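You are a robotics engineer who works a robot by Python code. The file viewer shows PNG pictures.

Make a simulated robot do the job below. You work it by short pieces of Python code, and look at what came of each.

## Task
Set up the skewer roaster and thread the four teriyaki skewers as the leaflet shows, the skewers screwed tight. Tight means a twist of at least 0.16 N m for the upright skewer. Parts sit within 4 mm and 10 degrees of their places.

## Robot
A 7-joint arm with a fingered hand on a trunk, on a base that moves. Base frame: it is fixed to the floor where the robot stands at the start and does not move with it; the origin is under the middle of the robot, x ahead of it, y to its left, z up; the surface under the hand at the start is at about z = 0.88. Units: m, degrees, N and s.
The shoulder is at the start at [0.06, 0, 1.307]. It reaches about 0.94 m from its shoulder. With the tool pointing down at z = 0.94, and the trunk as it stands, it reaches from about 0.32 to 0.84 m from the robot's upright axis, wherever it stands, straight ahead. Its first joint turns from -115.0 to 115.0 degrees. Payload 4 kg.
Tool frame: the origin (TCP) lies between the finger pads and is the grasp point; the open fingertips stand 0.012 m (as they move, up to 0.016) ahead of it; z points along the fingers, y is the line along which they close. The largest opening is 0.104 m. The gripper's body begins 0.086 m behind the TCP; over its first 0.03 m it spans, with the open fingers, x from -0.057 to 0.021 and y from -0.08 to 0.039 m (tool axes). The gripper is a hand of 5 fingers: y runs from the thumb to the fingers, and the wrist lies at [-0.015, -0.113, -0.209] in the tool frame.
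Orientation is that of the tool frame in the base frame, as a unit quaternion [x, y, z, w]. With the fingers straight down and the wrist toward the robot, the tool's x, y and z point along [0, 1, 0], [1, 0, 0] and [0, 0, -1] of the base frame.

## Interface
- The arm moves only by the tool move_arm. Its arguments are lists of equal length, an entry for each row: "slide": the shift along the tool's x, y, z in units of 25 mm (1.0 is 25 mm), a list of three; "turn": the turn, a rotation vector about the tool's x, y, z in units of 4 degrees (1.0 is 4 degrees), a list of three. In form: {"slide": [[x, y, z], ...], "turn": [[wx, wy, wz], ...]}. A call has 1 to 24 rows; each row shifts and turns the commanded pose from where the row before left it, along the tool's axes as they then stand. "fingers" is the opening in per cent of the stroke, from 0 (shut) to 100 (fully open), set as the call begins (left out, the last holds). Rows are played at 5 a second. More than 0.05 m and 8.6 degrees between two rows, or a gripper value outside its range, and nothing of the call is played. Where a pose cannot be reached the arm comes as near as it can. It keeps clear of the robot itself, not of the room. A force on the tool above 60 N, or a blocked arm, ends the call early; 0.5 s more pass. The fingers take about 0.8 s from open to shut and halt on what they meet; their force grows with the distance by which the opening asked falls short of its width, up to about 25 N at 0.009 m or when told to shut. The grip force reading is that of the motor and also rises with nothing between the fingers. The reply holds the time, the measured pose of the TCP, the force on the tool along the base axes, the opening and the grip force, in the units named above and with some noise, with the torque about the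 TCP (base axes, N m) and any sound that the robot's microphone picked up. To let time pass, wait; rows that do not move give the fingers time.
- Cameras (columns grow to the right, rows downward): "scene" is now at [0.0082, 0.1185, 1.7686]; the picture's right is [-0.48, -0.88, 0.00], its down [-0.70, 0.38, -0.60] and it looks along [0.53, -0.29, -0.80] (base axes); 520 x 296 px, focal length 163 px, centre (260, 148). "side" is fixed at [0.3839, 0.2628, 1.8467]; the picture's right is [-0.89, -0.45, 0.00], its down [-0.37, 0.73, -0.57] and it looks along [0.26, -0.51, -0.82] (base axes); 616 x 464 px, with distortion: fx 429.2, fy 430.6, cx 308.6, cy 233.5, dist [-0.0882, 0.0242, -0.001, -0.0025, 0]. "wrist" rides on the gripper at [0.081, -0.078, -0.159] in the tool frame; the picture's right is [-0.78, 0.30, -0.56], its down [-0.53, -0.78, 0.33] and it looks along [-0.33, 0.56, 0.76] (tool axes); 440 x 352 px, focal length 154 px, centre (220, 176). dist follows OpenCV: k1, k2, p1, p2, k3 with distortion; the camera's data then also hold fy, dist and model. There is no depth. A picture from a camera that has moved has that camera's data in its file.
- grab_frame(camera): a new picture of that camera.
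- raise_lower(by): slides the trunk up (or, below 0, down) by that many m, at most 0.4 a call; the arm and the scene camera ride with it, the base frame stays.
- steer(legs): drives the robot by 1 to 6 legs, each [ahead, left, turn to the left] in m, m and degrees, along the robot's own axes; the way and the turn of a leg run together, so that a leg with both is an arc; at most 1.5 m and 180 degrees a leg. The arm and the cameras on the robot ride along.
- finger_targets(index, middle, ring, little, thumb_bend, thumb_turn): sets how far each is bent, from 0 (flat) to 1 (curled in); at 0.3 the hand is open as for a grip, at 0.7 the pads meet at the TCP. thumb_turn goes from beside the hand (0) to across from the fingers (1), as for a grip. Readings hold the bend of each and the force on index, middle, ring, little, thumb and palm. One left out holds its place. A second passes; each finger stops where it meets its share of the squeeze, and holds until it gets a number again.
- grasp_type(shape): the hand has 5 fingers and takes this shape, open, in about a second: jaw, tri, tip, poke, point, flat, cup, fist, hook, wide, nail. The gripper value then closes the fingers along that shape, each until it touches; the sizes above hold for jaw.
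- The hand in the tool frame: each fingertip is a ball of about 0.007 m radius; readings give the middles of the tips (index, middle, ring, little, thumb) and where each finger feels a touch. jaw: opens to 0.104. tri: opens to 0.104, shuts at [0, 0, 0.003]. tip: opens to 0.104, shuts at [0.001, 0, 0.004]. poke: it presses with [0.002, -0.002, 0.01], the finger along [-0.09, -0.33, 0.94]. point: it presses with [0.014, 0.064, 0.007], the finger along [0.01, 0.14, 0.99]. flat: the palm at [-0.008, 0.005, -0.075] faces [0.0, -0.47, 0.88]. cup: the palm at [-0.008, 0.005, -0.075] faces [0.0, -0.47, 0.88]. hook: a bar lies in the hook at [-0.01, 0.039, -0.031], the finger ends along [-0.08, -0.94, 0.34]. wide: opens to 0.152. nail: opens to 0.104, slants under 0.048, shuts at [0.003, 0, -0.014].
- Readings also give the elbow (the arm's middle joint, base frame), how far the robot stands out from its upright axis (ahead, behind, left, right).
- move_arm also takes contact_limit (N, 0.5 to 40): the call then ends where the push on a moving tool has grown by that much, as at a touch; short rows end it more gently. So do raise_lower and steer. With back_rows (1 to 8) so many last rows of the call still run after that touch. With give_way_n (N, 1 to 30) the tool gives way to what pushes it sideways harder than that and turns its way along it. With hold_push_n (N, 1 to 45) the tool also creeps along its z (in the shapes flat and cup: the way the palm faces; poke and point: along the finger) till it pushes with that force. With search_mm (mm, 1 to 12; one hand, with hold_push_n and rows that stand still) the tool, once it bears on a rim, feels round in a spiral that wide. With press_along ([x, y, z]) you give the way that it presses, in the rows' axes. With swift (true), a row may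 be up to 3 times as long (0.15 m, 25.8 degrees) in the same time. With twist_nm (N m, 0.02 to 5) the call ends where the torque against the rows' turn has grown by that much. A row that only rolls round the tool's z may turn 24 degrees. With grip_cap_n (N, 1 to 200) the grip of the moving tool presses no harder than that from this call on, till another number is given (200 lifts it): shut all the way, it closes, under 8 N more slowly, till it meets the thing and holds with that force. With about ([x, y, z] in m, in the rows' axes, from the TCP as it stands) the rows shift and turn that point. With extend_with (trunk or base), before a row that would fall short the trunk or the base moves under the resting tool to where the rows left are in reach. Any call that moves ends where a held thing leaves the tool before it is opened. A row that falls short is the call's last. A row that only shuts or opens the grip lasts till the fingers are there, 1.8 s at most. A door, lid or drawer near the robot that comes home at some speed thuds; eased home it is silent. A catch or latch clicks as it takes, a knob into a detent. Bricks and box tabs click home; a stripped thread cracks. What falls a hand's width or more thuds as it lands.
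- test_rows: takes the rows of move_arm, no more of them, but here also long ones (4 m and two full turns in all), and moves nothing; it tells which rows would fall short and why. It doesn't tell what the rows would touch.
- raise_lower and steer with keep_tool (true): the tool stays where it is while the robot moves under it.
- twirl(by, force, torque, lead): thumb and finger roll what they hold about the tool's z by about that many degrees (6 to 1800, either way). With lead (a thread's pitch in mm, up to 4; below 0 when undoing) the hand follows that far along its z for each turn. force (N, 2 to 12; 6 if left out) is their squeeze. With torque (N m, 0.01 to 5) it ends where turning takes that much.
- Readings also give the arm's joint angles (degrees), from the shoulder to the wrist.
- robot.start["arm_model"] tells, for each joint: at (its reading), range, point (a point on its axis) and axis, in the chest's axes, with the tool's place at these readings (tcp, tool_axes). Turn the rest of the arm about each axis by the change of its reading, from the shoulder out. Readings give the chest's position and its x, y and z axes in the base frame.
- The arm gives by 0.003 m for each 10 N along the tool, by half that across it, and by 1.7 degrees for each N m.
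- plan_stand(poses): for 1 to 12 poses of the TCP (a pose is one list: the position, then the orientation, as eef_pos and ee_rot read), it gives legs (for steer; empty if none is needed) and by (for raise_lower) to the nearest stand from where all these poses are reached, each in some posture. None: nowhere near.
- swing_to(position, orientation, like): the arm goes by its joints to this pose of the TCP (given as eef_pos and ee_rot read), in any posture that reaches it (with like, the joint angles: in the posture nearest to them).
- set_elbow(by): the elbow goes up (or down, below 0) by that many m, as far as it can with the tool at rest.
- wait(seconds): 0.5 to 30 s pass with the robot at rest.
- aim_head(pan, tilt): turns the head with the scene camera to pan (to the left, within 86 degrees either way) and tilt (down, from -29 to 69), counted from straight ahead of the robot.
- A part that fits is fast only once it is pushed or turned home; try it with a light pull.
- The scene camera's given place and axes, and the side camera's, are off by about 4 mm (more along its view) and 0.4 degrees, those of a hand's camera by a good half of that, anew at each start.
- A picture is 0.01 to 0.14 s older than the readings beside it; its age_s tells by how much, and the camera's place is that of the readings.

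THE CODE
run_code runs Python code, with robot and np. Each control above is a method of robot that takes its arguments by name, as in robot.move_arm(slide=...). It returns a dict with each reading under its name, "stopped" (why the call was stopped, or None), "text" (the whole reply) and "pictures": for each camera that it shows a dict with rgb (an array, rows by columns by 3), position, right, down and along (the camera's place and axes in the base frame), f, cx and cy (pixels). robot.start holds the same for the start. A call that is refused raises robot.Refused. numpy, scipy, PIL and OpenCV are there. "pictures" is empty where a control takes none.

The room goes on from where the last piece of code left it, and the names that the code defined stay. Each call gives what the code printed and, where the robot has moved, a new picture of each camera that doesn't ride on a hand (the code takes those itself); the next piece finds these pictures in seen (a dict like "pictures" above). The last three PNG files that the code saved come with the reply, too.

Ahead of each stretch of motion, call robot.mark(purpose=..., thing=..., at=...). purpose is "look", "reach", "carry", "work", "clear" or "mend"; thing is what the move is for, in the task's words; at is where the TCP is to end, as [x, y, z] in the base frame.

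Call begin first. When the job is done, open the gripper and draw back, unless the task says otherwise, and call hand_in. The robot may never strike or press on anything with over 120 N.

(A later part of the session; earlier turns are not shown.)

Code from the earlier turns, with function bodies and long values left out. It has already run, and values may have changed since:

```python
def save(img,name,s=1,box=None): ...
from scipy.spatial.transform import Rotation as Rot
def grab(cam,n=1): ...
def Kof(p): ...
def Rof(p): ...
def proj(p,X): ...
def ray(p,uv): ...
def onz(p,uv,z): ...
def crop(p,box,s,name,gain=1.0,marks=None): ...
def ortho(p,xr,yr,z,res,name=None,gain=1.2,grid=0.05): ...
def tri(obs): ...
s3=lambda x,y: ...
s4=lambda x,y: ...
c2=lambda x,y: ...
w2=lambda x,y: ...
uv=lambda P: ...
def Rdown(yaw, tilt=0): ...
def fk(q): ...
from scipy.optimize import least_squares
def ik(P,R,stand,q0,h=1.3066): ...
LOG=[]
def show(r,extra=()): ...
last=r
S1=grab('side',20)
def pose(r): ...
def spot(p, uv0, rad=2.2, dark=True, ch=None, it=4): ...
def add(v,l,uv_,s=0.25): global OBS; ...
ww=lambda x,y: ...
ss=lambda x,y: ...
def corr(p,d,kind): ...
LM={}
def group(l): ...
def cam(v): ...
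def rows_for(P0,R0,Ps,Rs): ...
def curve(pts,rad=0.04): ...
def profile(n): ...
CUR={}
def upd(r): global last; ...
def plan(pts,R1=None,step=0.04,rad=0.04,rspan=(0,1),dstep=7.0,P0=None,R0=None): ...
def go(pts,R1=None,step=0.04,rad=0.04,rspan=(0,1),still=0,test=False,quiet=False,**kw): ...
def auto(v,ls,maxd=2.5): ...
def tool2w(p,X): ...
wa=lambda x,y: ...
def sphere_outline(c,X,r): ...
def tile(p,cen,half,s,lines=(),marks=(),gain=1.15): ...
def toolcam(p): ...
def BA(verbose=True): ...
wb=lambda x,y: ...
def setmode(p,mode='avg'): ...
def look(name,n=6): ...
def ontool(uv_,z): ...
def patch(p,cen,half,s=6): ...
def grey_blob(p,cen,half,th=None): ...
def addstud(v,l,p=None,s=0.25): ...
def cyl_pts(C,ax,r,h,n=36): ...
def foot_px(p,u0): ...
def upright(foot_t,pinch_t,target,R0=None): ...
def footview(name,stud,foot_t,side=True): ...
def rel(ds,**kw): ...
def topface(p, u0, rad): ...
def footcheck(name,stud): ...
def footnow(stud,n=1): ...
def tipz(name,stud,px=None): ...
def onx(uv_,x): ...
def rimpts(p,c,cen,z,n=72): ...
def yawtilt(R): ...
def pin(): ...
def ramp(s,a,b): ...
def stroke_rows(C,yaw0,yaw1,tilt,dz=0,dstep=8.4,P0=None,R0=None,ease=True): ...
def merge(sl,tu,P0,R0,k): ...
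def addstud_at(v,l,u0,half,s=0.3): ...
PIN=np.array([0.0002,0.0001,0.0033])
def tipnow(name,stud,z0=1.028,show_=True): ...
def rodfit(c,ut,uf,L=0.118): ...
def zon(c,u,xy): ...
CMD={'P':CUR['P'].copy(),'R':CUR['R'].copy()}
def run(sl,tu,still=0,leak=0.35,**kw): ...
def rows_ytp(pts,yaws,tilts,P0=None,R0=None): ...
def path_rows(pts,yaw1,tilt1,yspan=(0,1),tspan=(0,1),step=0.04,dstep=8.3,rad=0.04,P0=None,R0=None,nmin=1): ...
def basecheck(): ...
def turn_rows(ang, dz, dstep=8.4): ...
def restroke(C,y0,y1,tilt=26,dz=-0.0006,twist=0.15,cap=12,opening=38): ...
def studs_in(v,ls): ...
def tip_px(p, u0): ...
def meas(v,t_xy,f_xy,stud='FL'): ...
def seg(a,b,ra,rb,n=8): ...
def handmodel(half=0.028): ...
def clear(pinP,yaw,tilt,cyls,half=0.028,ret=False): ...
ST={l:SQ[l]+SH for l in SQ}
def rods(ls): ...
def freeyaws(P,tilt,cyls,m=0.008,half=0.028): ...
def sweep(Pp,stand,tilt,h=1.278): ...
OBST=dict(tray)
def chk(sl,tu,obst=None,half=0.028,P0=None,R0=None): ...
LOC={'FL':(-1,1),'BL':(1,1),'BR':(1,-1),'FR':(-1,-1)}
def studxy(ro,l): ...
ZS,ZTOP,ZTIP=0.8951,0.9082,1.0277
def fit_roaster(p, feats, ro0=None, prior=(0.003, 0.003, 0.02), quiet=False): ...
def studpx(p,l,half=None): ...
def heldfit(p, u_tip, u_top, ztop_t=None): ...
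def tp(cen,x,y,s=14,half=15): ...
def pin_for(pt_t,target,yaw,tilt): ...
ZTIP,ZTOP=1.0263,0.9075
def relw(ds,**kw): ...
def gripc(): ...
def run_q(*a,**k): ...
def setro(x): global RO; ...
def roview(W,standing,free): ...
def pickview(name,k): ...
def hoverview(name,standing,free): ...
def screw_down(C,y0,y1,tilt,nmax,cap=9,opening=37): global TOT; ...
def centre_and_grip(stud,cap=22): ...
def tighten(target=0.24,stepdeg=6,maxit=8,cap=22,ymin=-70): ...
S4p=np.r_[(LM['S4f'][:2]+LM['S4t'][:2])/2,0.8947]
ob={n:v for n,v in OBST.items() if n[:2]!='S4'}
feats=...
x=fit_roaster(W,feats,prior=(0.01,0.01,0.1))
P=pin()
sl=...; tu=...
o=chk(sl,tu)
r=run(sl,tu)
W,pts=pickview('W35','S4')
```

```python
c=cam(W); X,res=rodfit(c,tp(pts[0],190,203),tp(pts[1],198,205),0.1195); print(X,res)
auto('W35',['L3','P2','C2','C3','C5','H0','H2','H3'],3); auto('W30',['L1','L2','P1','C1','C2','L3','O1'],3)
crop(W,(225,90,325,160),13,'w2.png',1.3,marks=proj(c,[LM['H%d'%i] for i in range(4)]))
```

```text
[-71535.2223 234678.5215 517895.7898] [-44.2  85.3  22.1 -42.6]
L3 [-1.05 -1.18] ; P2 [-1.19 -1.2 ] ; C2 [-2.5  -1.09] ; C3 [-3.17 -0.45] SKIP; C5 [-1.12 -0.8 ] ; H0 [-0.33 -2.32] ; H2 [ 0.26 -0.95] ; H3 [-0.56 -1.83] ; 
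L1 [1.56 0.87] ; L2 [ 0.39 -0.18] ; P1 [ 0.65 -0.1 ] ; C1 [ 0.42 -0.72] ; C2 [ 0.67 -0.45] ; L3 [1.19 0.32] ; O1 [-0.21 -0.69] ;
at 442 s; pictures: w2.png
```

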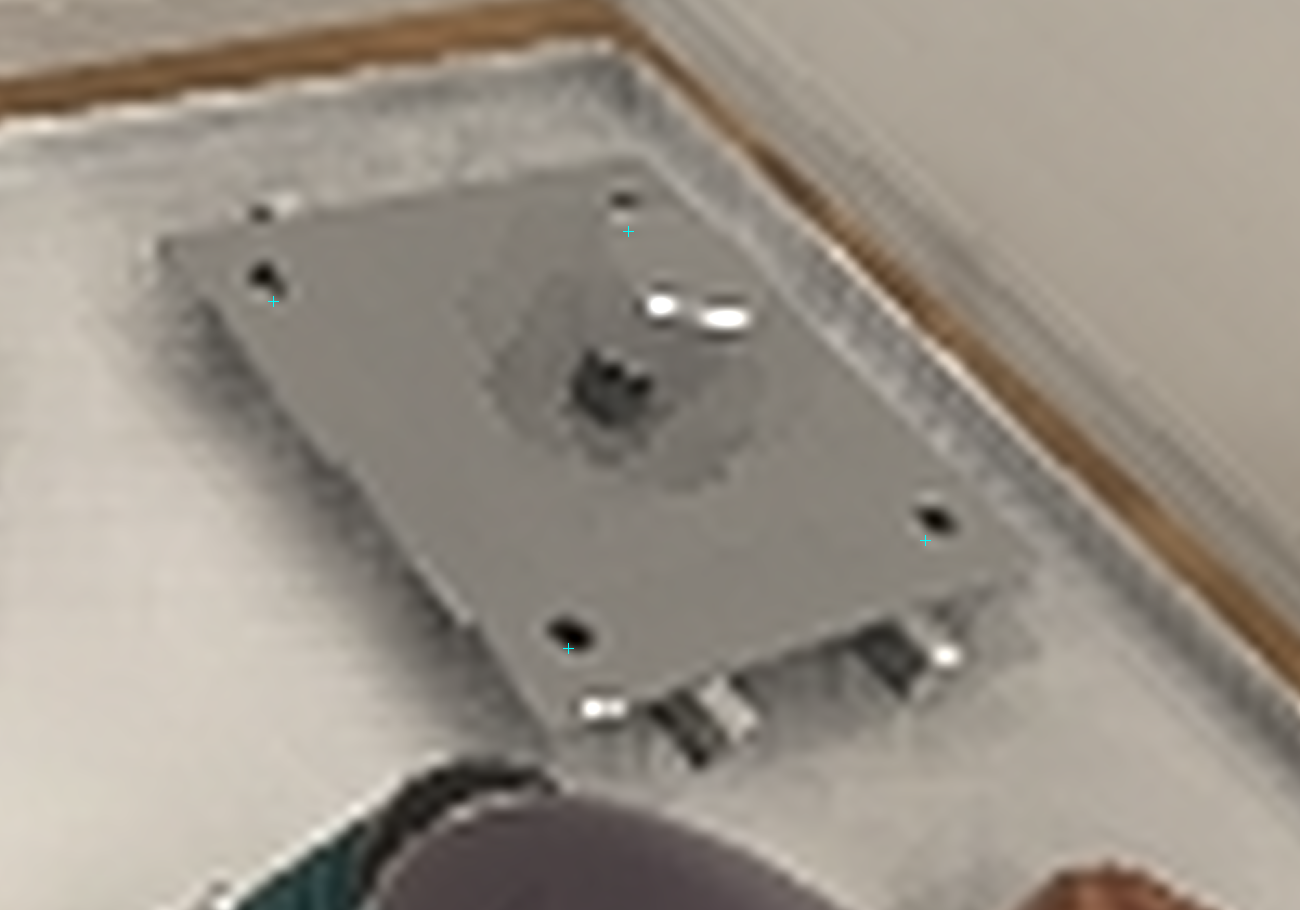

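```python
def rodfit(c,ut,uf,L=0.1195,x0=None):
    x0=onz(c,uf,0.9)[0]+[0,0,L]
    s=least_squares(lambda x:np.r_[(proj(c,[x])[0]-ut)/0.5,(proj(c,[x-[0,0,L]])[0]-uf)/0.25],x0,x_scale=0.001); return s.x,s.fun.round(1)
X,res=rodfit(c,tp(pts[0],190,203),tp(pts[1],198,205)); print(X,res)
assert np.linalg.norm(X[:2]-S4p[:2])<0.004
add('W35','H1',spot(W,(225+934/13,90+520/13),1.6),0.2)
CMD['P']=CMD['P']+0.8*(CUR['P']-CMD['P'])
G=np.r_[X[:2],0.8949]
sl,tu,_,_=path_rows([G+[0,0,0.012],G],-65,23,step=0.011,rad=0.01); r=run(sl,tu,leak=0.3)
d=G-pin(); h=np.cross(CUR['R'][:,1],[0,0,-1.]); print('off',d@h,d@CUR['R'][:,1],d[2])
if abs(d@h)>0.0016 or d[2]>0.001: relw([d],leak=0.3)
r=run([[0,0,0]],[[0,0,0]],fingers=0,grip_cap_n=12,leak=0.1); zg=pin()[2]
assert min(r['finger forces'][0],r['finger forces'][4])>2
for k in('S4','S4f'): OBST.pop(k)
robot.mark(purpose='carry',thing='skewer',at=[ST['FR'][0],ST['FR'][1],0.91])
T=np.r_[ST['FR'][:2],0.9195]
sl,tu,_,_=path_rows([G+[0,0.003,0.055],[0.615,-0.2,0.95],T+[0,-0.003,0.03],T],15,23,yspan=(0.15,0.7),step=0.038,rad=0.03); o=chk(sl,tu); print(len(sl))
assert o[0][0]>8
r=run(sl,tu,still=1)
top_t=np.array([0.0024,-0.0005,-0.0015]); ax_t=np.array([0.39,0,-0.92])
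W,hp,items,pts=hoverview('W36',['FL','BL','BR'],[])
```

```text
[ 0.6508 -0.5569  1.0191] [ 0.4  0.2 -0.4 -0.2]
t 443.3 n 4 pin [ 0.6499 -0.5569  0.8935] e [-0.9  0.  -1.4] yaw/tilt [-64.6  23. ] F [0.0, -0.4, 1.2]  M [0.0, -0.01, 0.02] w 0.0381 g 0.1
    ff [0.4, 0.1, 0.1, 0.0, 0.6, 0.1] touch [[-0.0057, 0.0278, 0.0113], [-0.0055, -0.0298, 0.0119]] tips [-0.0001, 0.0263, 0.0039] [0.0012, -0.0277, 0.004]
off 0.0007920500242379364 0.00040694458528973943 0.001360835443063313
t 444.0 n 1 pin [ 0.6502 -0.5564  0.8937] e [-1.2  0.5 -2.1] yaw/tilt [-64.8  22.7] F [-0.2, 0.0, 0.7]  M [0.01, 0.0, -0.02] w 0.0379 g 0.1
    ff [0.0, 0.1, 0.0, 0.1, 0.7, 0.1] touch [[-0.0058, -0.0293, 0.0123]] tips [-0.0001, 0.0263, 0.0039] [0.0003, -0.0272, 0.0026]
t 445.7 n 1 pin [ 0.6502 -0.5565  0.8937] e [-0.8  0.3 -1.5] yaw/tilt [-64.8  22.7] F [1.1, 0.0, -0.4] [0.25, -0.13, 0.22] M [-0.01, 0.01, 0.02] w 0.0217 g 5.1
    ff [5.1, 0.0, 0.1, 0.0, 5.4, 0.0] touch [[-0.0007, 0.0123, 0.0044], [0.0014, -0.015, 0.0034]] tips [0.0005, 0.017, 0.0037] [0.0, -0.0211, 0.0032]
   clear mm [(16.0, 'P2', 0), (27.7, 'BR', 19), (33.0, 'C4', 0), (37.0, 'BRf', 19)]
20
t 450.5 n 21 pin [ 0.6296 -0.0564  0.9197] e [ 0.3 -0.3  0.2] yaw/tilt [15.  23.2] F [0.3, -0.1, -1.6]  M [-0.02, 0.01, 0.03] w 0.0217 g 12.2
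    ff [11.8, 0.0, 0.0, 0.1, 11.8, 0.0] touch [[-0.0001, 0.0131, 0.0047], [0.0004, -0.0145, 0.0029]] tips [0.0005, 0.017, 0.0037] [0.0002, -0.0195, 0.0033]
[('FL', 1.0263), ('FL', 0.9075), ('BL', 1.0263), ('BL', 0.9075), ('BR', 1.0263), ('BR', 0.9075)]
at 450 s; pictures: scene, side, t.png
```

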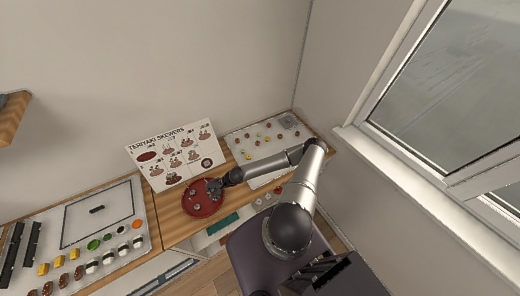

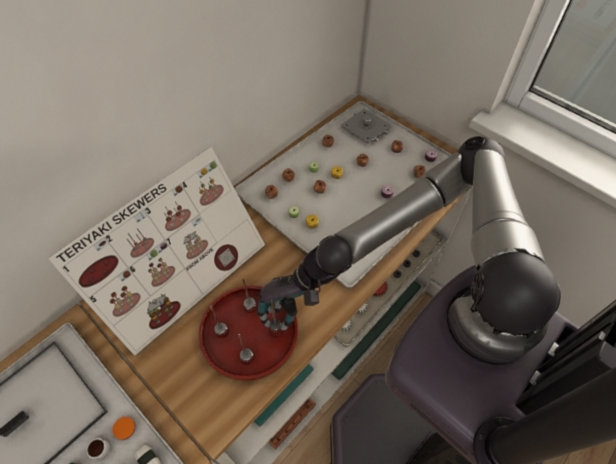

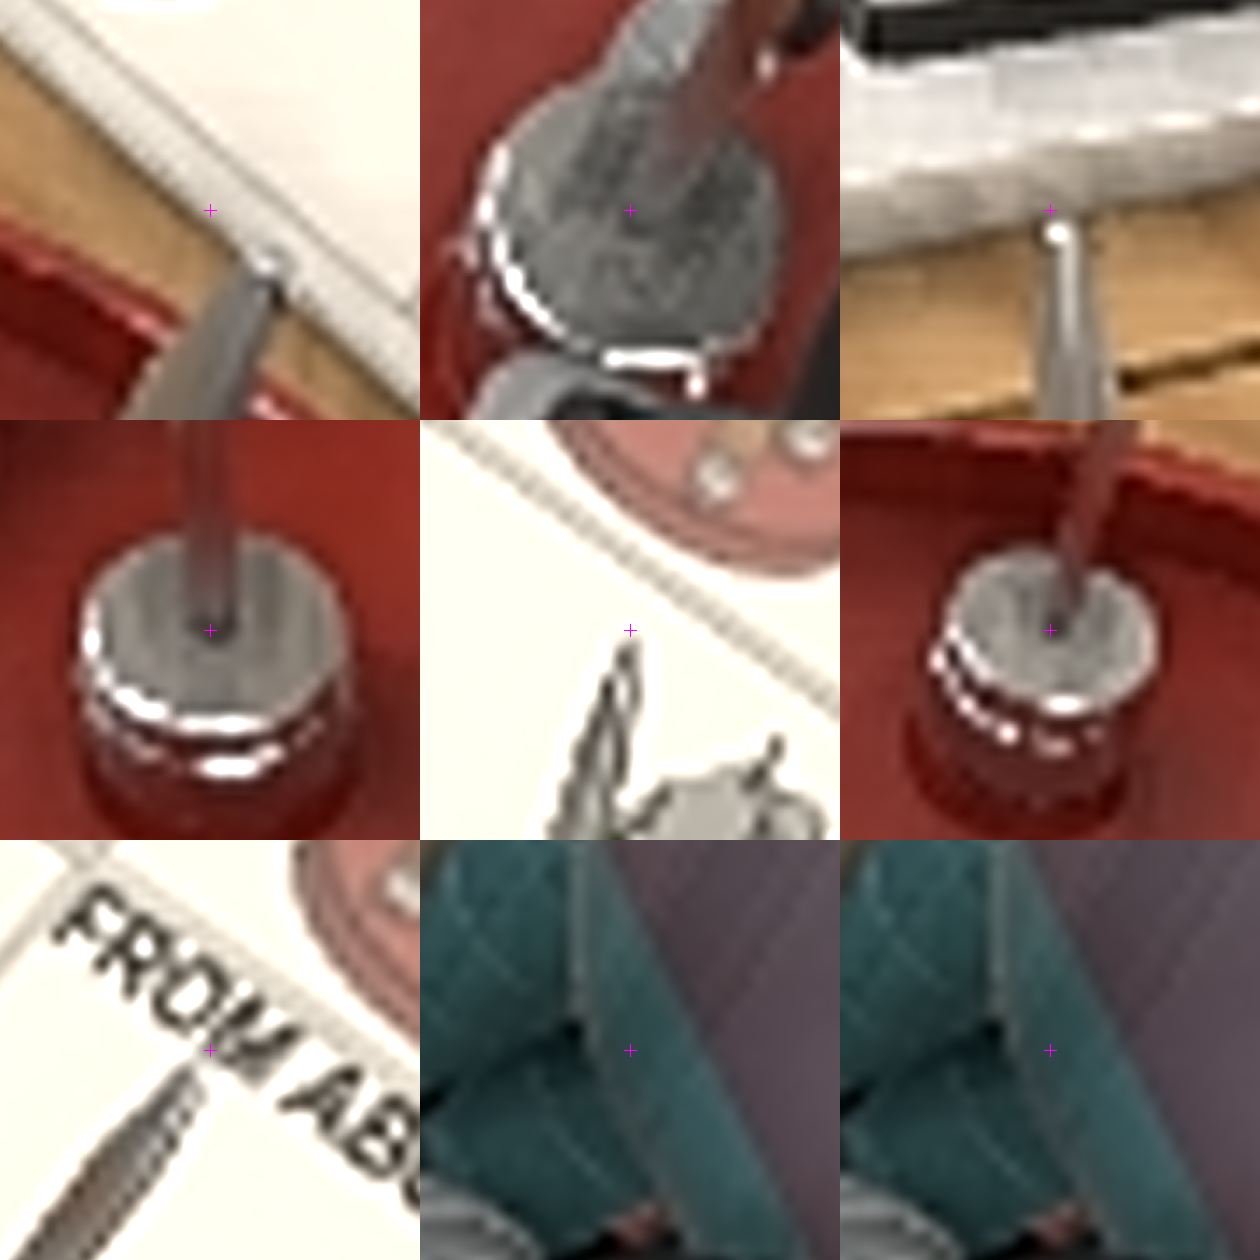

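```python
feats=[('FL',ZTIP,tp(pts[0],220,218),0.5),('FL',ZTOP,tp(pts[1],213,210),0.3),('BL',ZTIP,tp(pts[2],212,218),0.5),('BL',ZTOP,tp(pts[3],212,208),0.3),('BR',ZTIP,tp(pts[4],200,224),0.5)]
x=fit_roaster(W,feats); setro(x)
GH=0.9-zg; top_t,ax_t=heldfit(W,tp(hp[0],278,252),tp(hp[1],213,220)); bot_t=top_t-0.017*ax_t
bw=tool2w(W,bot_t)[0]; d=np.r_[ST['FR'][:2]-bw[:2],0]; print(bw,d)
assert np.linalg.norm(d)<0.005 and (W['R']@ax_t)[2]>0.998
r=relw([d+[0,0,-0.002]]+[[0,0,-0.0015]]*9,contact_limit=3.0,leak=0.3)
print('foot bottom',CUR['P']+CUR['R']@bot_t)
```

```text
roaster [ 0.6863 -0.0267 -0.3096 -0.0008] deg -17.74 res [-0.5 -0.1  0.1 -0.3 -0.   0.1  0.   0.9  0.5 -0.9  0.2  0.  -0.2 -1.1]
top [ 0.0023 -0.0015 -0.0024] axis [ 0.371  -0.0084 -0.9286] world axis [-0.0033 -0.0265  0.9996] res [ 0.  -0.2 -0.   0.  -0.1  0.2  0.4]
[ 0.6282 -0.0568  0.9088] [0.0016 0.0009 0.    ]
t 452.7 n 10 pin [ 0.6299 -0.0559  0.9061] e [-1.1 -0.6  2.1] yaw/tilt [15.  23.3] F [-0.7, -1.5, 2.7]  M [-0.02, -0.02, 0.03] w 0.0223 g 12.4
    ff [10.8, 0.0, 0.1, 0.0, 12.5, 0.0] touch [[-0.0003, 0.0125, 0.0039], [0.0008, -0.0145, 0.0036]] tips [-0.0001, 0.0153, 0.0042] [0.0002, -0.0195, 0.0033]
foot bottom [ 0.6285 -0.0562  0.8952]
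at 453 s; pictures: scene, side
```

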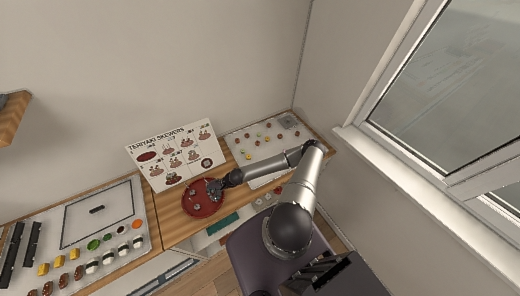

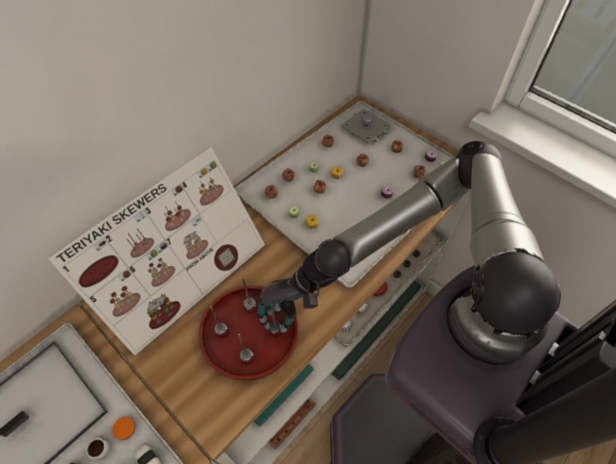

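```python
robot.mark(purpose='work',thing='skewer',at=[ST['FR'][0],ST['FR'][1],0.903])
CMD['P'][2]+=0.0008
sl,tu=turn_rows(-127,0.0004); o=chk(sl,tu); assert o[0][0]>12
print(robot.test_rows(slide=sl,turn=tu)['text'][:60])
r=run(sl,tu,twist_nm=0.12,grip_cap_n=10); TOT=127; print(r['elbow'],r['joint angles'])
C=np.r_[ST['FR'][:2],0.9035]
if not r['stopped']: r,seated=screw_down(C,18,-112,23,4)
```

```text
clear mm [(27.5, 'BR', 0), (29.0, 'BRf', 0), (30.6, 'FL', 16), (34.6, 'FLf', 16)]
would fall short: row 4, 5, 6, 7, 8, 9, 10, 11, 12, 13, 14, 
t 454.5 n 17 pin [ 0.6304 -0.0549  0.9069] e [3.3 0.7 1. ] yaw/tilt [-6.1 23.1] F [-0.4, -1.2, 0.5]  M [0.0, -0.02, 0.04] w 0.0225 g 9.6
    ff [9.3, 0.0, 0.0, 0.0, 10.1, 0.1] touch [[-0.0004, 0.0139, 0.0041], [0.0013, -0.0154, 0.0034]] tips [-0.0003, 0.0171, 0.0039] [0.0002, -0.0195, 0.0033]
     out of reach, approached as far as the arm can row 4 (row 4: the arm would meet the robot's body; short by 0.001 m and 7.0 degrees)
[0.3408, -0.4341, 1.1828] [55.5, 110.0, 57.0, 122.6, -161.6, 45.8, 92.5]
t 464.5 tot 188 g1 [ 0.6303 -0.0573  0.9023] [-6.21, -2.08, 0.23] g2 [ 0.6329 -0.0548  0.9007] F [2.2, 3.0, 2.4] Mz 0.0 ff 8.7 9.5 tx 0.0002 0.0022
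t 473.4 tot 318 g1 [ 0.633  -0.0552  0.9041] [1.02, 0.38, -0.29] g2 [ 0.6332 -0.0554  0.9043] F [-1.9, 1.1, 0.7] Mz 0.01 ff 7.8 8.6 tx -0.001 0.0
t 483.5 tot 448 g1 [ 0.633  -0.0563  0.9031] [0.35, 0.09, 0.14] g2 [ 0.6319 -0.0566  0.9044] F [-2.0, 1.3, 0.1] Mz 0.03 ff 8.0 8.5 tx -0.0004 0.0001
t 493.6 tot 578 g1 [ 0.6322 -0.0562  0.9007] [0.09, -0.05, 0.14] g2 [ 0.631  -0.0552  0.9022] F [0.5, 2.3, 0.9] Mz 0.03 ff 7.1 8.8 tx -0.0001 0.0008
at 494 s; pictures: scene, side
```

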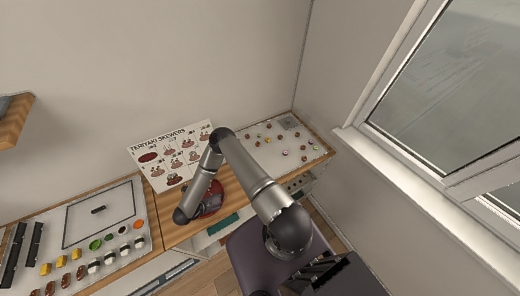

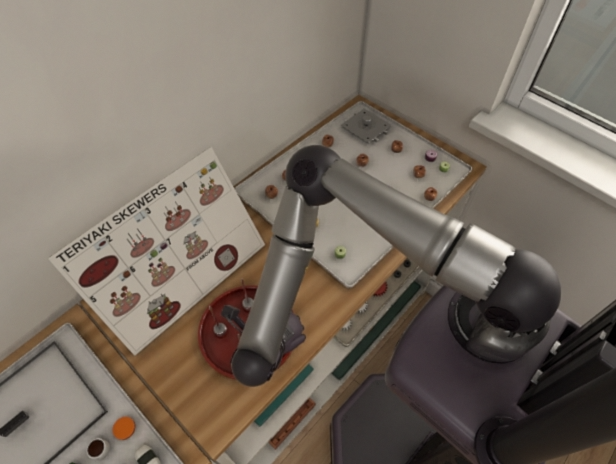

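```python
for l in LOG[-13:]:
    P,R=pose(l); print(l['time_s'],(P+R@PIN).round(4),np.round(yawtilt(R),1),l['ft_force'],l['moment'],l['finger forces'],l['stopped'],[ (k,l[k]) for k in l if k not in robot.start and k not in('touch','mean force') and not k.startswith('joints allow')])
W=look('W37'); save(W['rgb'],'w.png',3)
Sn=grab('side',10); save(np.hstack([tile(p,(246,332),55,6,gain=1.5) for p in(S1,Sn)]),'t2.png')
```

```text
454.5 [ 0.6304 -0.0549  0.9069] [-6.1 23.1] [-0.4, -1.2, 0.5] [0.0, -0.02, 0.04] [9.3, 0.0, 0.0, 0.0, 10.1, 0.1] None [('out of reach, approached as far as the arm can', "row 4 (row 4: the arm would meet the robot's body; short by 0.001 m and 7.0 degrees)")]
457.8 [ 0.6301 -0.0548  0.9022] [86.7 22.5] [-6.1, -2.5, -0.5] [0.14, -0.51, -0.35] [0.1, 0.0, 0.0, 0.0, 0.1, 6.2] None []
459.5 [ 0.6302 -0.0546  0.9021] [86.7 22.5] [-5.6, -1.2, 0.6] [0.12, -0.56, -0.32] [8.8, 0.0, 0.1, 0.0, 8.4, 6.0] None []
464.5 [ 0.6339 -0.0564  0.901 ] [-43.4  22.7] [2.2, 3.0, 2.4] [0.03, -0.03, 0.0] [8.7, 0.0, 0.0, 0.1, 9.5, 0.1] None []
467.7 [ 0.6292 -0.0563  0.9043] [18.2 22.9] [0.2, 1.0, 0.3] [-0.01, -0.02, 0.01] [0.1, 0.0, 0.0, 0.1, 0.0, 0.1] None []
469.4 [ 0.6298 -0.056   0.9041] [18.  22.8] [1.8, 0.9, 0.3] [0.0, -0.04, 0.01] [9.3, 0.0, 0.0, 0.0, 7.3, 0.0] None []
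473.4 [ 0.634  -0.0536  0.9051] [-111.4   23. ] [-1.9, 1.1, 0.7] [0.02, -0.02, 0.01] [7.8, 0.0, 0.1, 0.1, 8.6, 0.0] None []
477.1 [ 0.6294 -0.057   0.9028] [18.  22.7] [0.5, 0.7, 1.1] [-0.01, 0.01, 0.0] [0.0, 0.0, 0.0, 0.1, 0.1, 0.0] None []
479.0 [ 0.6313 -0.0568  0.9025] [17.9 22.8] [0.0, 1.0, 0.0] [-0.02, -0.04, -0.02] [8.5, 0.0, 0.1, 0.1, 7.4, 0.1] None []
483.5 [ 0.6327 -0.0547  0.9042] [-112.   23.] [-2.0, 1.3, 0.1] [0.01, 0.02, 0.03] [8.0, 0.1, 0.1, 0.0, 8.5, 0.1] None []
488.2 [ 0.632  -0.0563  0.9016] [18.2 23.3] [0.3, 0.6, 0.8] [-0.03, -0.01, -0.02] [0.0, 0.0, 0.0, 0.0, 0.0, 0.0] None []
489.7 [ 0.6321 -0.0562  0.9011] [18.1 23.3] [0.2, -0.6, -0.3] [0.01, -0.03, -0.04] [8.8, 0.1, 0.0, 0.1, 8.5, 0.0] None []
493.6 [ 0.6311 -0.0557  0.9022] [-111.9   23.3] [0.5, 2.3, 0.9] [0.06, -0.04, 0.03] [7.1, 0.0, 0.1, 0.0, 8.8, 0.0] None []
at 494 s; pictures: w.png, t2.png
```

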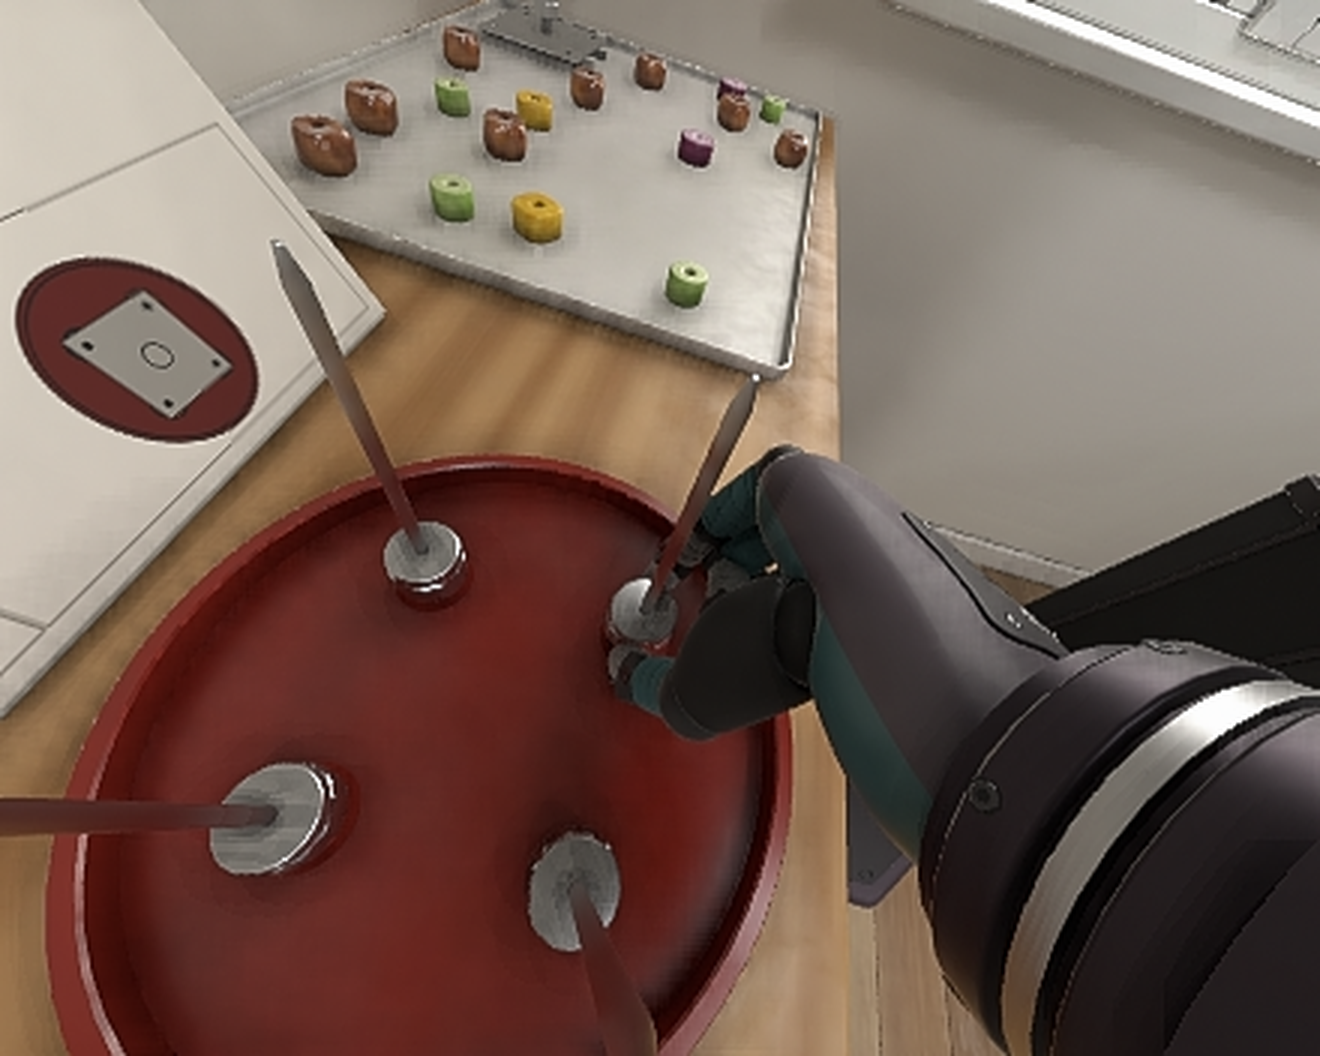

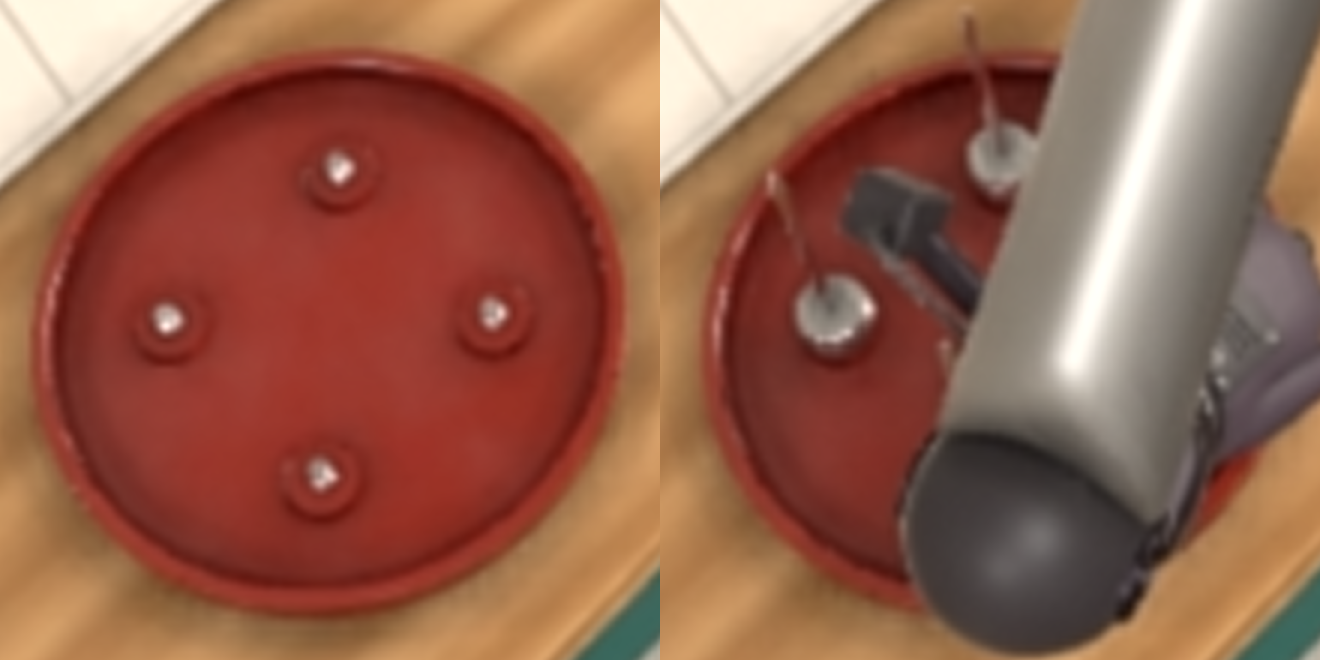

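```python
_run0=run
def run(sl,tu,still=0,leak=0.35,**kw):
    r=_run0(sl,tu,still=still,leak=leak,**kw)
    if any(k.startswith('out of reach') for k in r):
        CMD['P'],CMD['R']=CUR['P'].copy(),CUR['R'].copy(); r['stopped']=r['stopped'] or 'fell short'; print('    FELL SHORT')
    if np.degrees(Rot.from_matrix(CUR['R']@CMD['R'].T).magnitude())>2:
        CMD['P'],CMD['R']=CUR['P'].copy(),CUR['R'].copy(); r['stopped']=r['stopped'] or 'pose off'; print('    POSE OFF')
    if r['finger forces'][5]>1: r['stopped']=r['stopped'] or 'palm touch'; print('    PALM',r['finger forces'])
    return r
feats=[('BR',ZTIP,np.array([277,241])/3,0.7),('BR',ZTOP,np.array([423,551])/3,0.5),('BL',ZTOP,np.array([269,817])/3,0.7),('FL',ZTOP,np.array([575,890])/3,0.7)]
x=fit_roaster(W,feats,prior=(0.01,0.01,0.1)); print({l:studxy(x,l) for l in LOC},C)
print('BR rod',rodfit(cam(W),np.array([277,241])/3,np.array([423,551])/3))
```

```text
roaster [ 0.688  -0.0248 -0.2912  0.    ] deg -16.68 res [-0.8 -0.2  0.7  0.9  0.8 -0.9 -0.3  0.3  0.2  0.2  0.2  0. ]
{'FL': array([0.6578, 0.0313]), 'BL': array([0.744 , 0.0054]), 'BR': array([ 0.7182, -0.0808]), 'FR': array([ 0.6319, -0.0549])} [ 0.6318 -0.0559  0.9023]
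BR rod (array([ 0.719 , -0.0824,  1.0252]), array([-0.6,  0.3,  0.6, -0.3]))
at 494 s; pictures: none, as the robot has not moved
```

```python
import inspect
TOT=540
robot.mark(purpose='work',thing='front-right skewer: screw in',at=[0.6318,-0.0559,0.902])
r,seated=screw_down(C,18,-109,23,4)
print(seated,TOT,yawtilt(CUR['R']),r['joint angles'])
```

```text
t 503.0 tot 667 g1 [ 0.6333 -0.0576  0.9027] [0.83, -0.06, 0.09] g2 [ 0.6336 -0.0556  0.901 ] F [-2.8, 0.3, 1.2] Mz 0.01 ff 8.0 7.1 tx 0.0012 -0.0004
t 512.3 tot 794 g1 [ 0.6312 -0.056   0.9003] [0.74, 0.37, 0.19] g2 [ 0.6312 -0.0546  0.9   ] F [0.5, -0.7, -0.1] Mz -0.01 ff 8.5 8.4 tx -0.0001 0.0002
t 521.8 tot 921 g1 [ 0.6317 -0.0558  0.9009] [0.89, 0.04, 0.23] g2 [ 0.6329 -0.0558  0.8995] F [-1.9, -1.6, -0.3] Mz -0.01 ff 10.2 7.9 tx -0.0006 -0.0002
t 531.7 tot 1048 g1 [ 0.6328 -0.0555  0.8998] [-0.01, 0.06, 0.07] g2 [ 0.6316 -0.0562  0.8999] F [-0.3, -1.0, -0.7] Mz 0.02 ff 7.3 7.4 tx -0.0001 0.0
False 1048.2289639515534 (np.float64(-109.08083887364248), np.float64(23.200238409019136)) [-8.2, 87.8, 47.7, 100.4, 79.4, -90.7, 31.0]
at 532 s; pictures: scene, side
```

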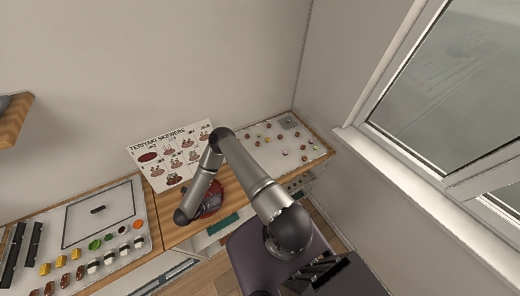

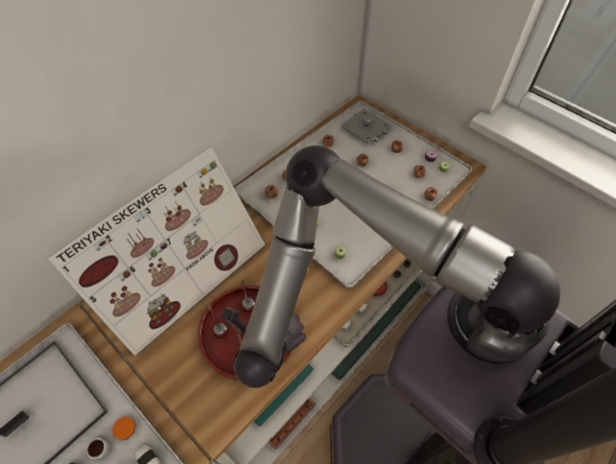

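```python
r,seated=screw_down(C,18,-109,23,3)
print(seated,TOT,yawtilt(CUR['R']),r['joint angles'],r['moment'])
```

```text
t 541.5 tot 1176 g1 [ 0.6321 -0.0557  0.8991] [-0.12, -0.28, 0.03] g2 [ 0.6329 -0.0563  0.9001] F [0.7, -3.2, -0.2] Mz 0.01 ff 8.8 6.1 tx 0.0015 0.0007
t 550.9 tot 1302 g1 [ 0.6321 -0.0553  0.8987] [0.69, 0.19, 0.02] g2 [ 0.632  -0.0558  0.8987] F [0.7, -2.4, 0.2] Mz 0.03 ff 8.2 6.8 tx 0.0017 -0.0005
t 560.2 tot 1429 g1 [ 0.6327 -0.0563  0.8995] [-0.3, 0.02, 0.06] g2 [ 0.6322 -0.0563  0.8986] F [-1.4, -0.9, 1.7] Mz 0.02 ff 8.9 8.1 tx 0.0009 0.0013
False 1429.03346378892 (np.float64(-108.94736496184338), np.float64(23.185319431425697)) [-8.4, 88.8, 47.2, 99.7, 78.6, -90.2, 31.2] [-0.04, 0.0, 0.02]
at 560 s; pictures: scene, side
```

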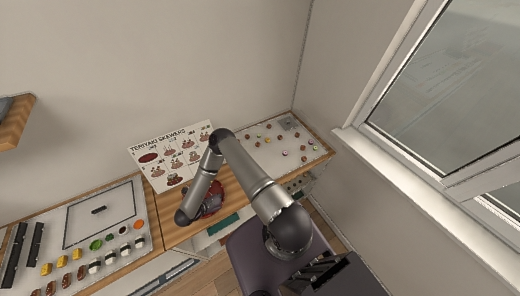

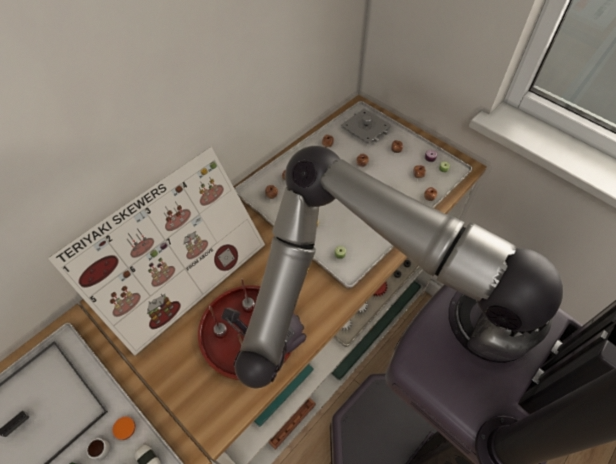

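```python
setro([0.688,-0.0248,-0.2912])
C[2]=0.9003
yn=yawtilt(CMD['R'])[0]
sl,tu,_,_=stroke_rows(C,yn,14,23,dstep=13)
r=run([[0,0,0]]+sl,[[0,0,0]]+tu,fingers=37,swift=True,leak=0.15)
W=look('W40')
items,pts=roview(W,['FL','BL','BR','FR'],[])
print(np.round(pts,1))
save(W['rgb'],'w.png',2)
```

```text
t 563.9 n 12 pin [ 0.6319 -0.056   0.8989] e [-0.4 -0.1 -1.4] yaw/tilt [13.9 23.2] F [1.0, -0.4, 0.2]  M [-0.03, 0.03, 0.04] w 0.038 g 0.0
[('FL', 1.0263), ('FL', 0.9075), ('BL', 1.0263), ('BL', 0.9075), ('BR', 1.0263), ('BR', 0.9075), ('FR', 1.0263), ('FR', 0.9075)]
[[162.4  47.5]
 [172.  153. ]
 [244.3  39.2]
 [220.2 130. ]
 [319.3  88.7]
 [260.  167.9]
 [251.4 124.1]
 [214.6 202.7]]
at 564 s; pictures: scene, side, t.png, w.png
```

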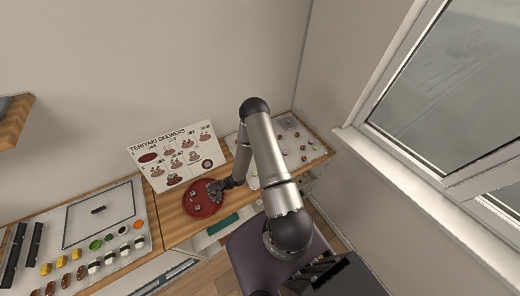

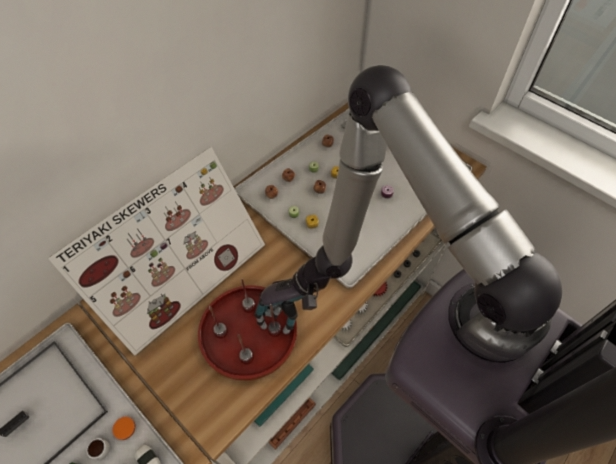

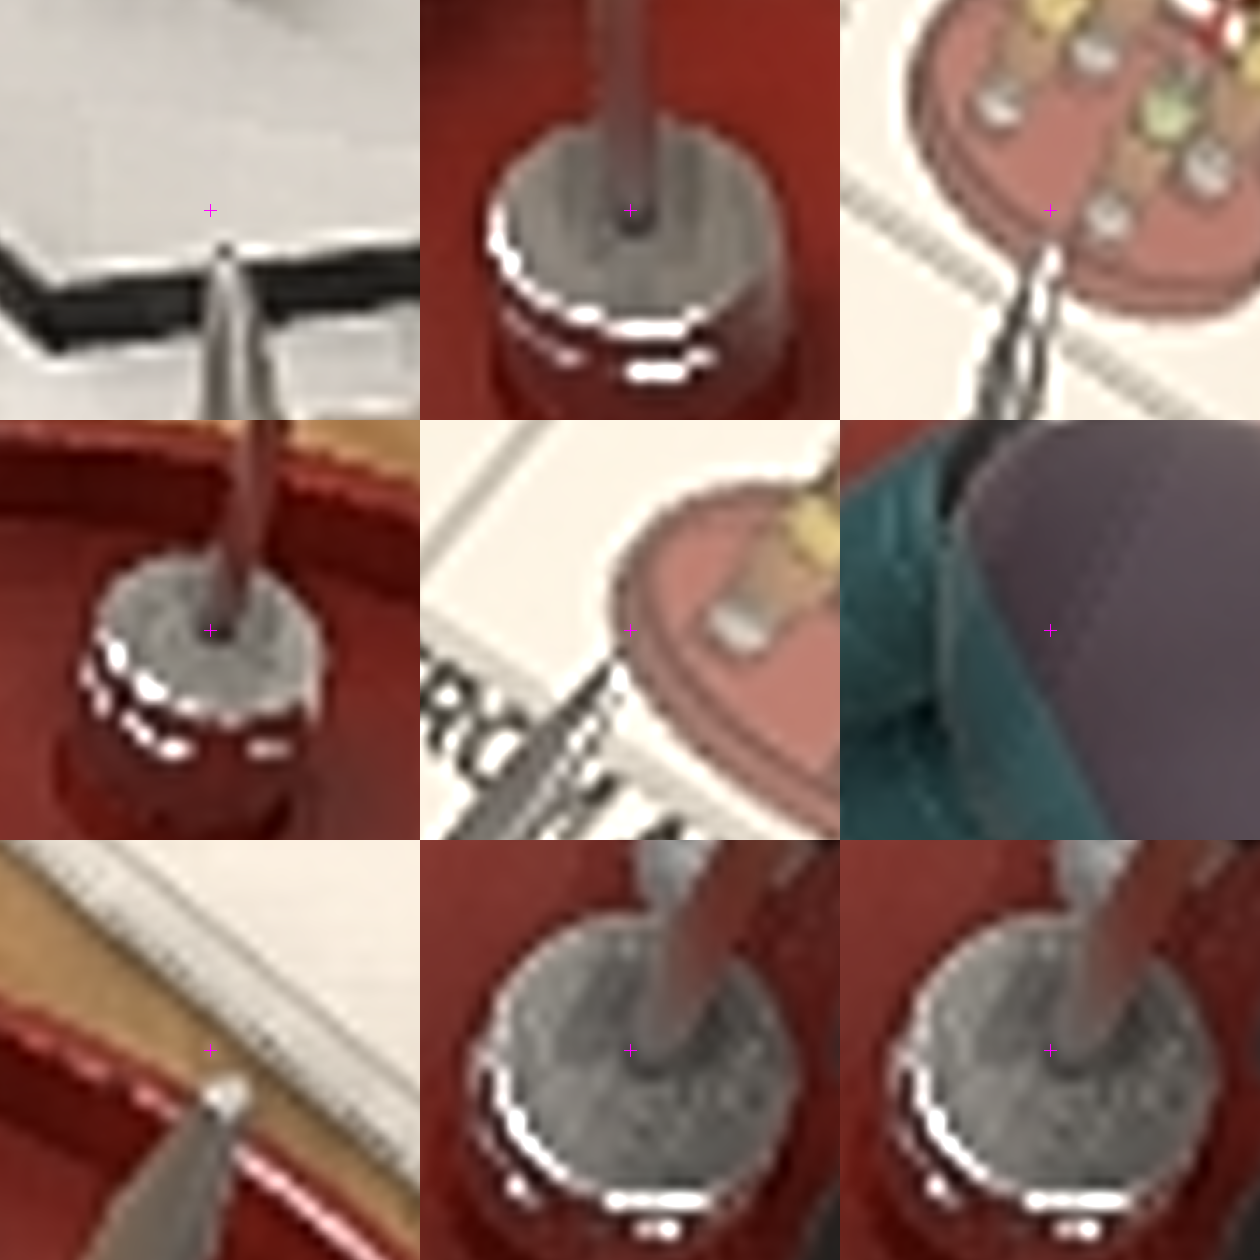

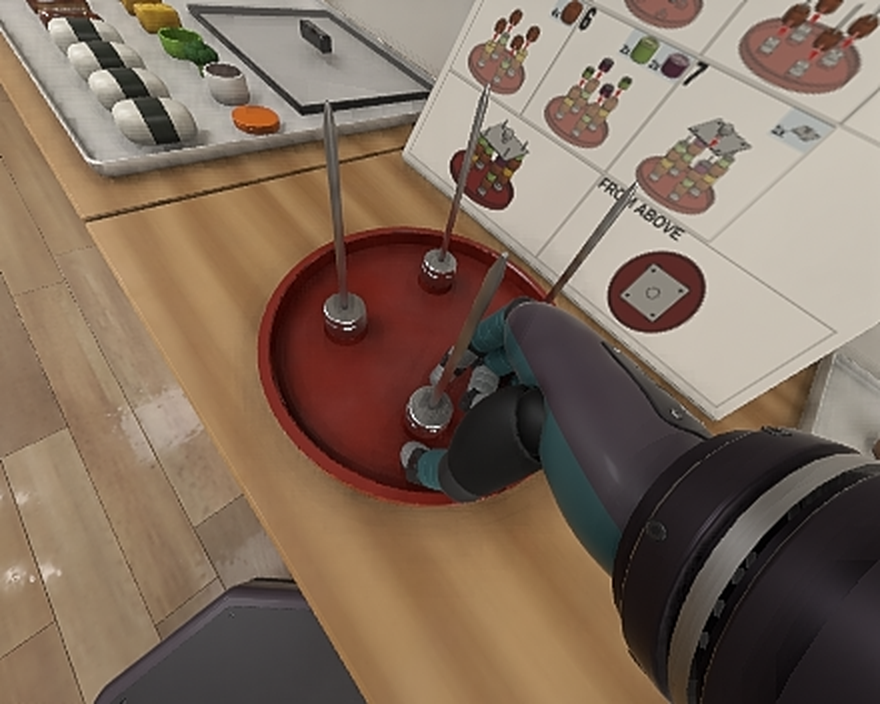

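```python
feats=[('FL',ZTOP,tp(pts[1],215,225),0.4),('BL',ZTOP,tp(pts[3],210,215),0.4),('FR',ZTOP,tp(pts[7],213,215),0.3),
       ('FL',1.0245,tp(pts[0],225,248),1.0),('BL',1.0245,tp(pts[2],212,245),1.0),('BR',1.0245,tp(pts[4],200,230),1.0),('FR',1.0245,tp(pts[6],230,238),1.0)]
x=fit_roaster(W,feats); print({l:studxy(x,l).round(4) for l in LOC})
setro(x)
centre_and_grip('FR')
print(last['touch'],last['ft_force'],last['finger forces'])
sl,tu=turn_rows(-65,0)
r=run(sl,tu,twist_nm=0.15,leak=0)
print(r['touch'],r['finger forces'],r['moment'],r['stopped'])
```

```text
roaster [ 0.6877 -0.0255 -0.2875  0.0003] deg -16.47 res [-0.4 -1.7  0.4 -0.5  1.2  0.3 -0.5  0.4 -0.4 -0.3 -0.   0.7 -1.2  1.1 -0.1 -0.2  0.2  0.4]
{'FL': array([0.6573, 0.0304]), 'BL': array([0.7436, 0.0049]), 'BR': array([ 0.7181, -0.0814]), 'FR': array([ 0.6318, -0.0559])}
off h,y,z mm 0.2 -0.1 1.4
t 565.2 n 1 pin [ 0.6347 -0.0567  0.8991] e [ 2.5 -0.8 -1. ] yaw/tilt [13.9 23.3] F [1.3, 0.2, 0.3] [0.64, 0.16, 0.19] M [0.07, -0.06, -0.03] w 0.0199 g 22.1
    ff [21.4, 0.1, 0.0, 0.0, 20.3, 0.1] touch [[0.0002, 0.0131, 0.0041], [0.0002, -0.0147, 0.0023]] tips [0.0002, 0.0172, 0.0039] [-0.0001, -0.0192, 0.0019]
[[0.0002, 0.0131, 0.0041], None, None, None, [0.0002, -0.0147, 0.0023]] [1.3, 0.2, 0.3] [21.4, 0.1, 0.0, 0.0, 20.3, 0.1]
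t 567.6 n 9 pin [ 0.6314 -0.0566  0.8991] e [-0.9  0.2 -1. ] yaw/tilt [-50.9  23.2] F [2.9, 0.4, -0.2]  M [0.0, 0.02, 0.13] w 0.0188 g 22.1
    ff [22.8, 0.1, 0.1, 0.0, 21.0, 0.0] touch [[0.0016, 0.0128, 0.0042], [-0.0009, -0.0148, 0.0025]] tips [0.0015, 0.0168, 0.0043] [-0.0015, -0.0184, 0.0021]
[[0.0016, 0.0128, 0.0042], None, None, None, [-0.0009, -0.0148, 0.0025]] [22.8, 0.1, 0.1, 0.0, 21.0, 0.0] [0.0, 0.02, 0.13] None
at 568 s; pictures: scene, side
```

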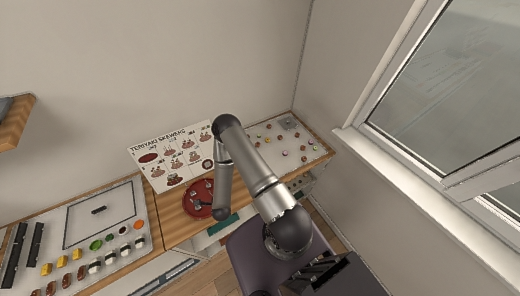

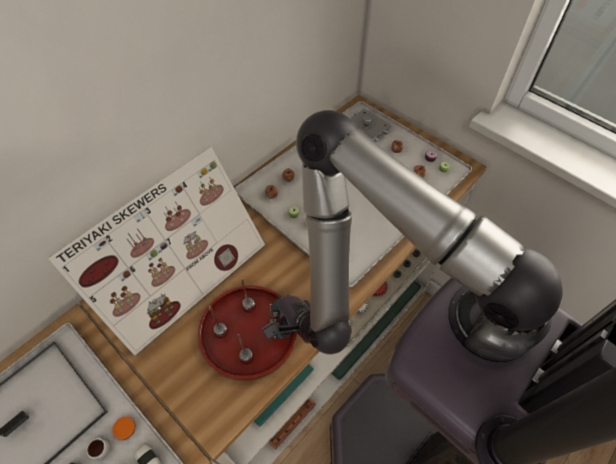

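```python
r=tighten(ymin=-112)
```

```text
t 568.5 n 2 pin [ 0.6314 -0.0569  0.8987] e [-0.9  0.1 -1.4] yaw/tilt [-56.9  22.9] F [1.9, -0.7, 1.1]  M [0.02, 0.0, 0.14] w 0.0184 g 22.5
    ff [22.4, 0.1, 0.1, 0.0, 21.2, 0.0] touch [[0.0007, 0.0134, 0.0035], [0.0, -0.0138, 0.0026]] tips [0.0015, 0.0168, 0.0043] [-0.0015, -0.0184, 0.0021]
t 569.4 n 2 pin [ 0.6311 -0.0566  0.8989] e [-1.1  0.4 -1.2] yaw/tilt [-62.8  22.8] F [2.4, -2.6, 0.5]  M [0.0, 0.01, 0.16] w 0.0187 g 22.0
    ff [23.7, 0.0, 0.1, 0.1, 20.5, 0.1] touch [[0.0012, 0.0137, 0.0034], [-0.0002, -0.0136, 0.0018]] tips [0.0015, 0.0178, 0.0039] [-0.0015, -0.0184, 0.0021]
t 570.4 n 2 pin [ 0.6312 -0.0567  0.8989] e [-1.   0.4 -1.2] yaw/tilt [-68.6  23.1] F [0.9, -1.0, -1.0]  M [-0.02, -0.03, 0.23] w 0.0188 g 22.2
    ff [24.0, 0.0, 0.0, 0.0, 22.5, 0.0] touch [[0.0003, 0.0145, 0.0035], [0.0001, -0.0133, 0.0023]] tips [0.0015, 0.0178, 0.0039] [-0.0015, -0.0184, 0.0021]
t 571.3 n 2 pin [ 0.6316 -0.0575  0.8999] e [-0.6 -0.4 -0.2] yaw/tilt [-74.4  22.9] F [1.2, -0.1, 0.1]  M [-0.03, -0.01, 0.3] w 0.0188 g 21.9
    ff [24.4, 0.0, 0.0, 0.1, 23.1, 0.0] touch [[0.0006, 0.0141, 0.0033], [-0.0003, -0.0141, 0.003]] tips [0.0015, 0.0178, 0.0039] [-0.0004, -0.018, 0.0024]
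at 571 s; pictures: scene, side
```

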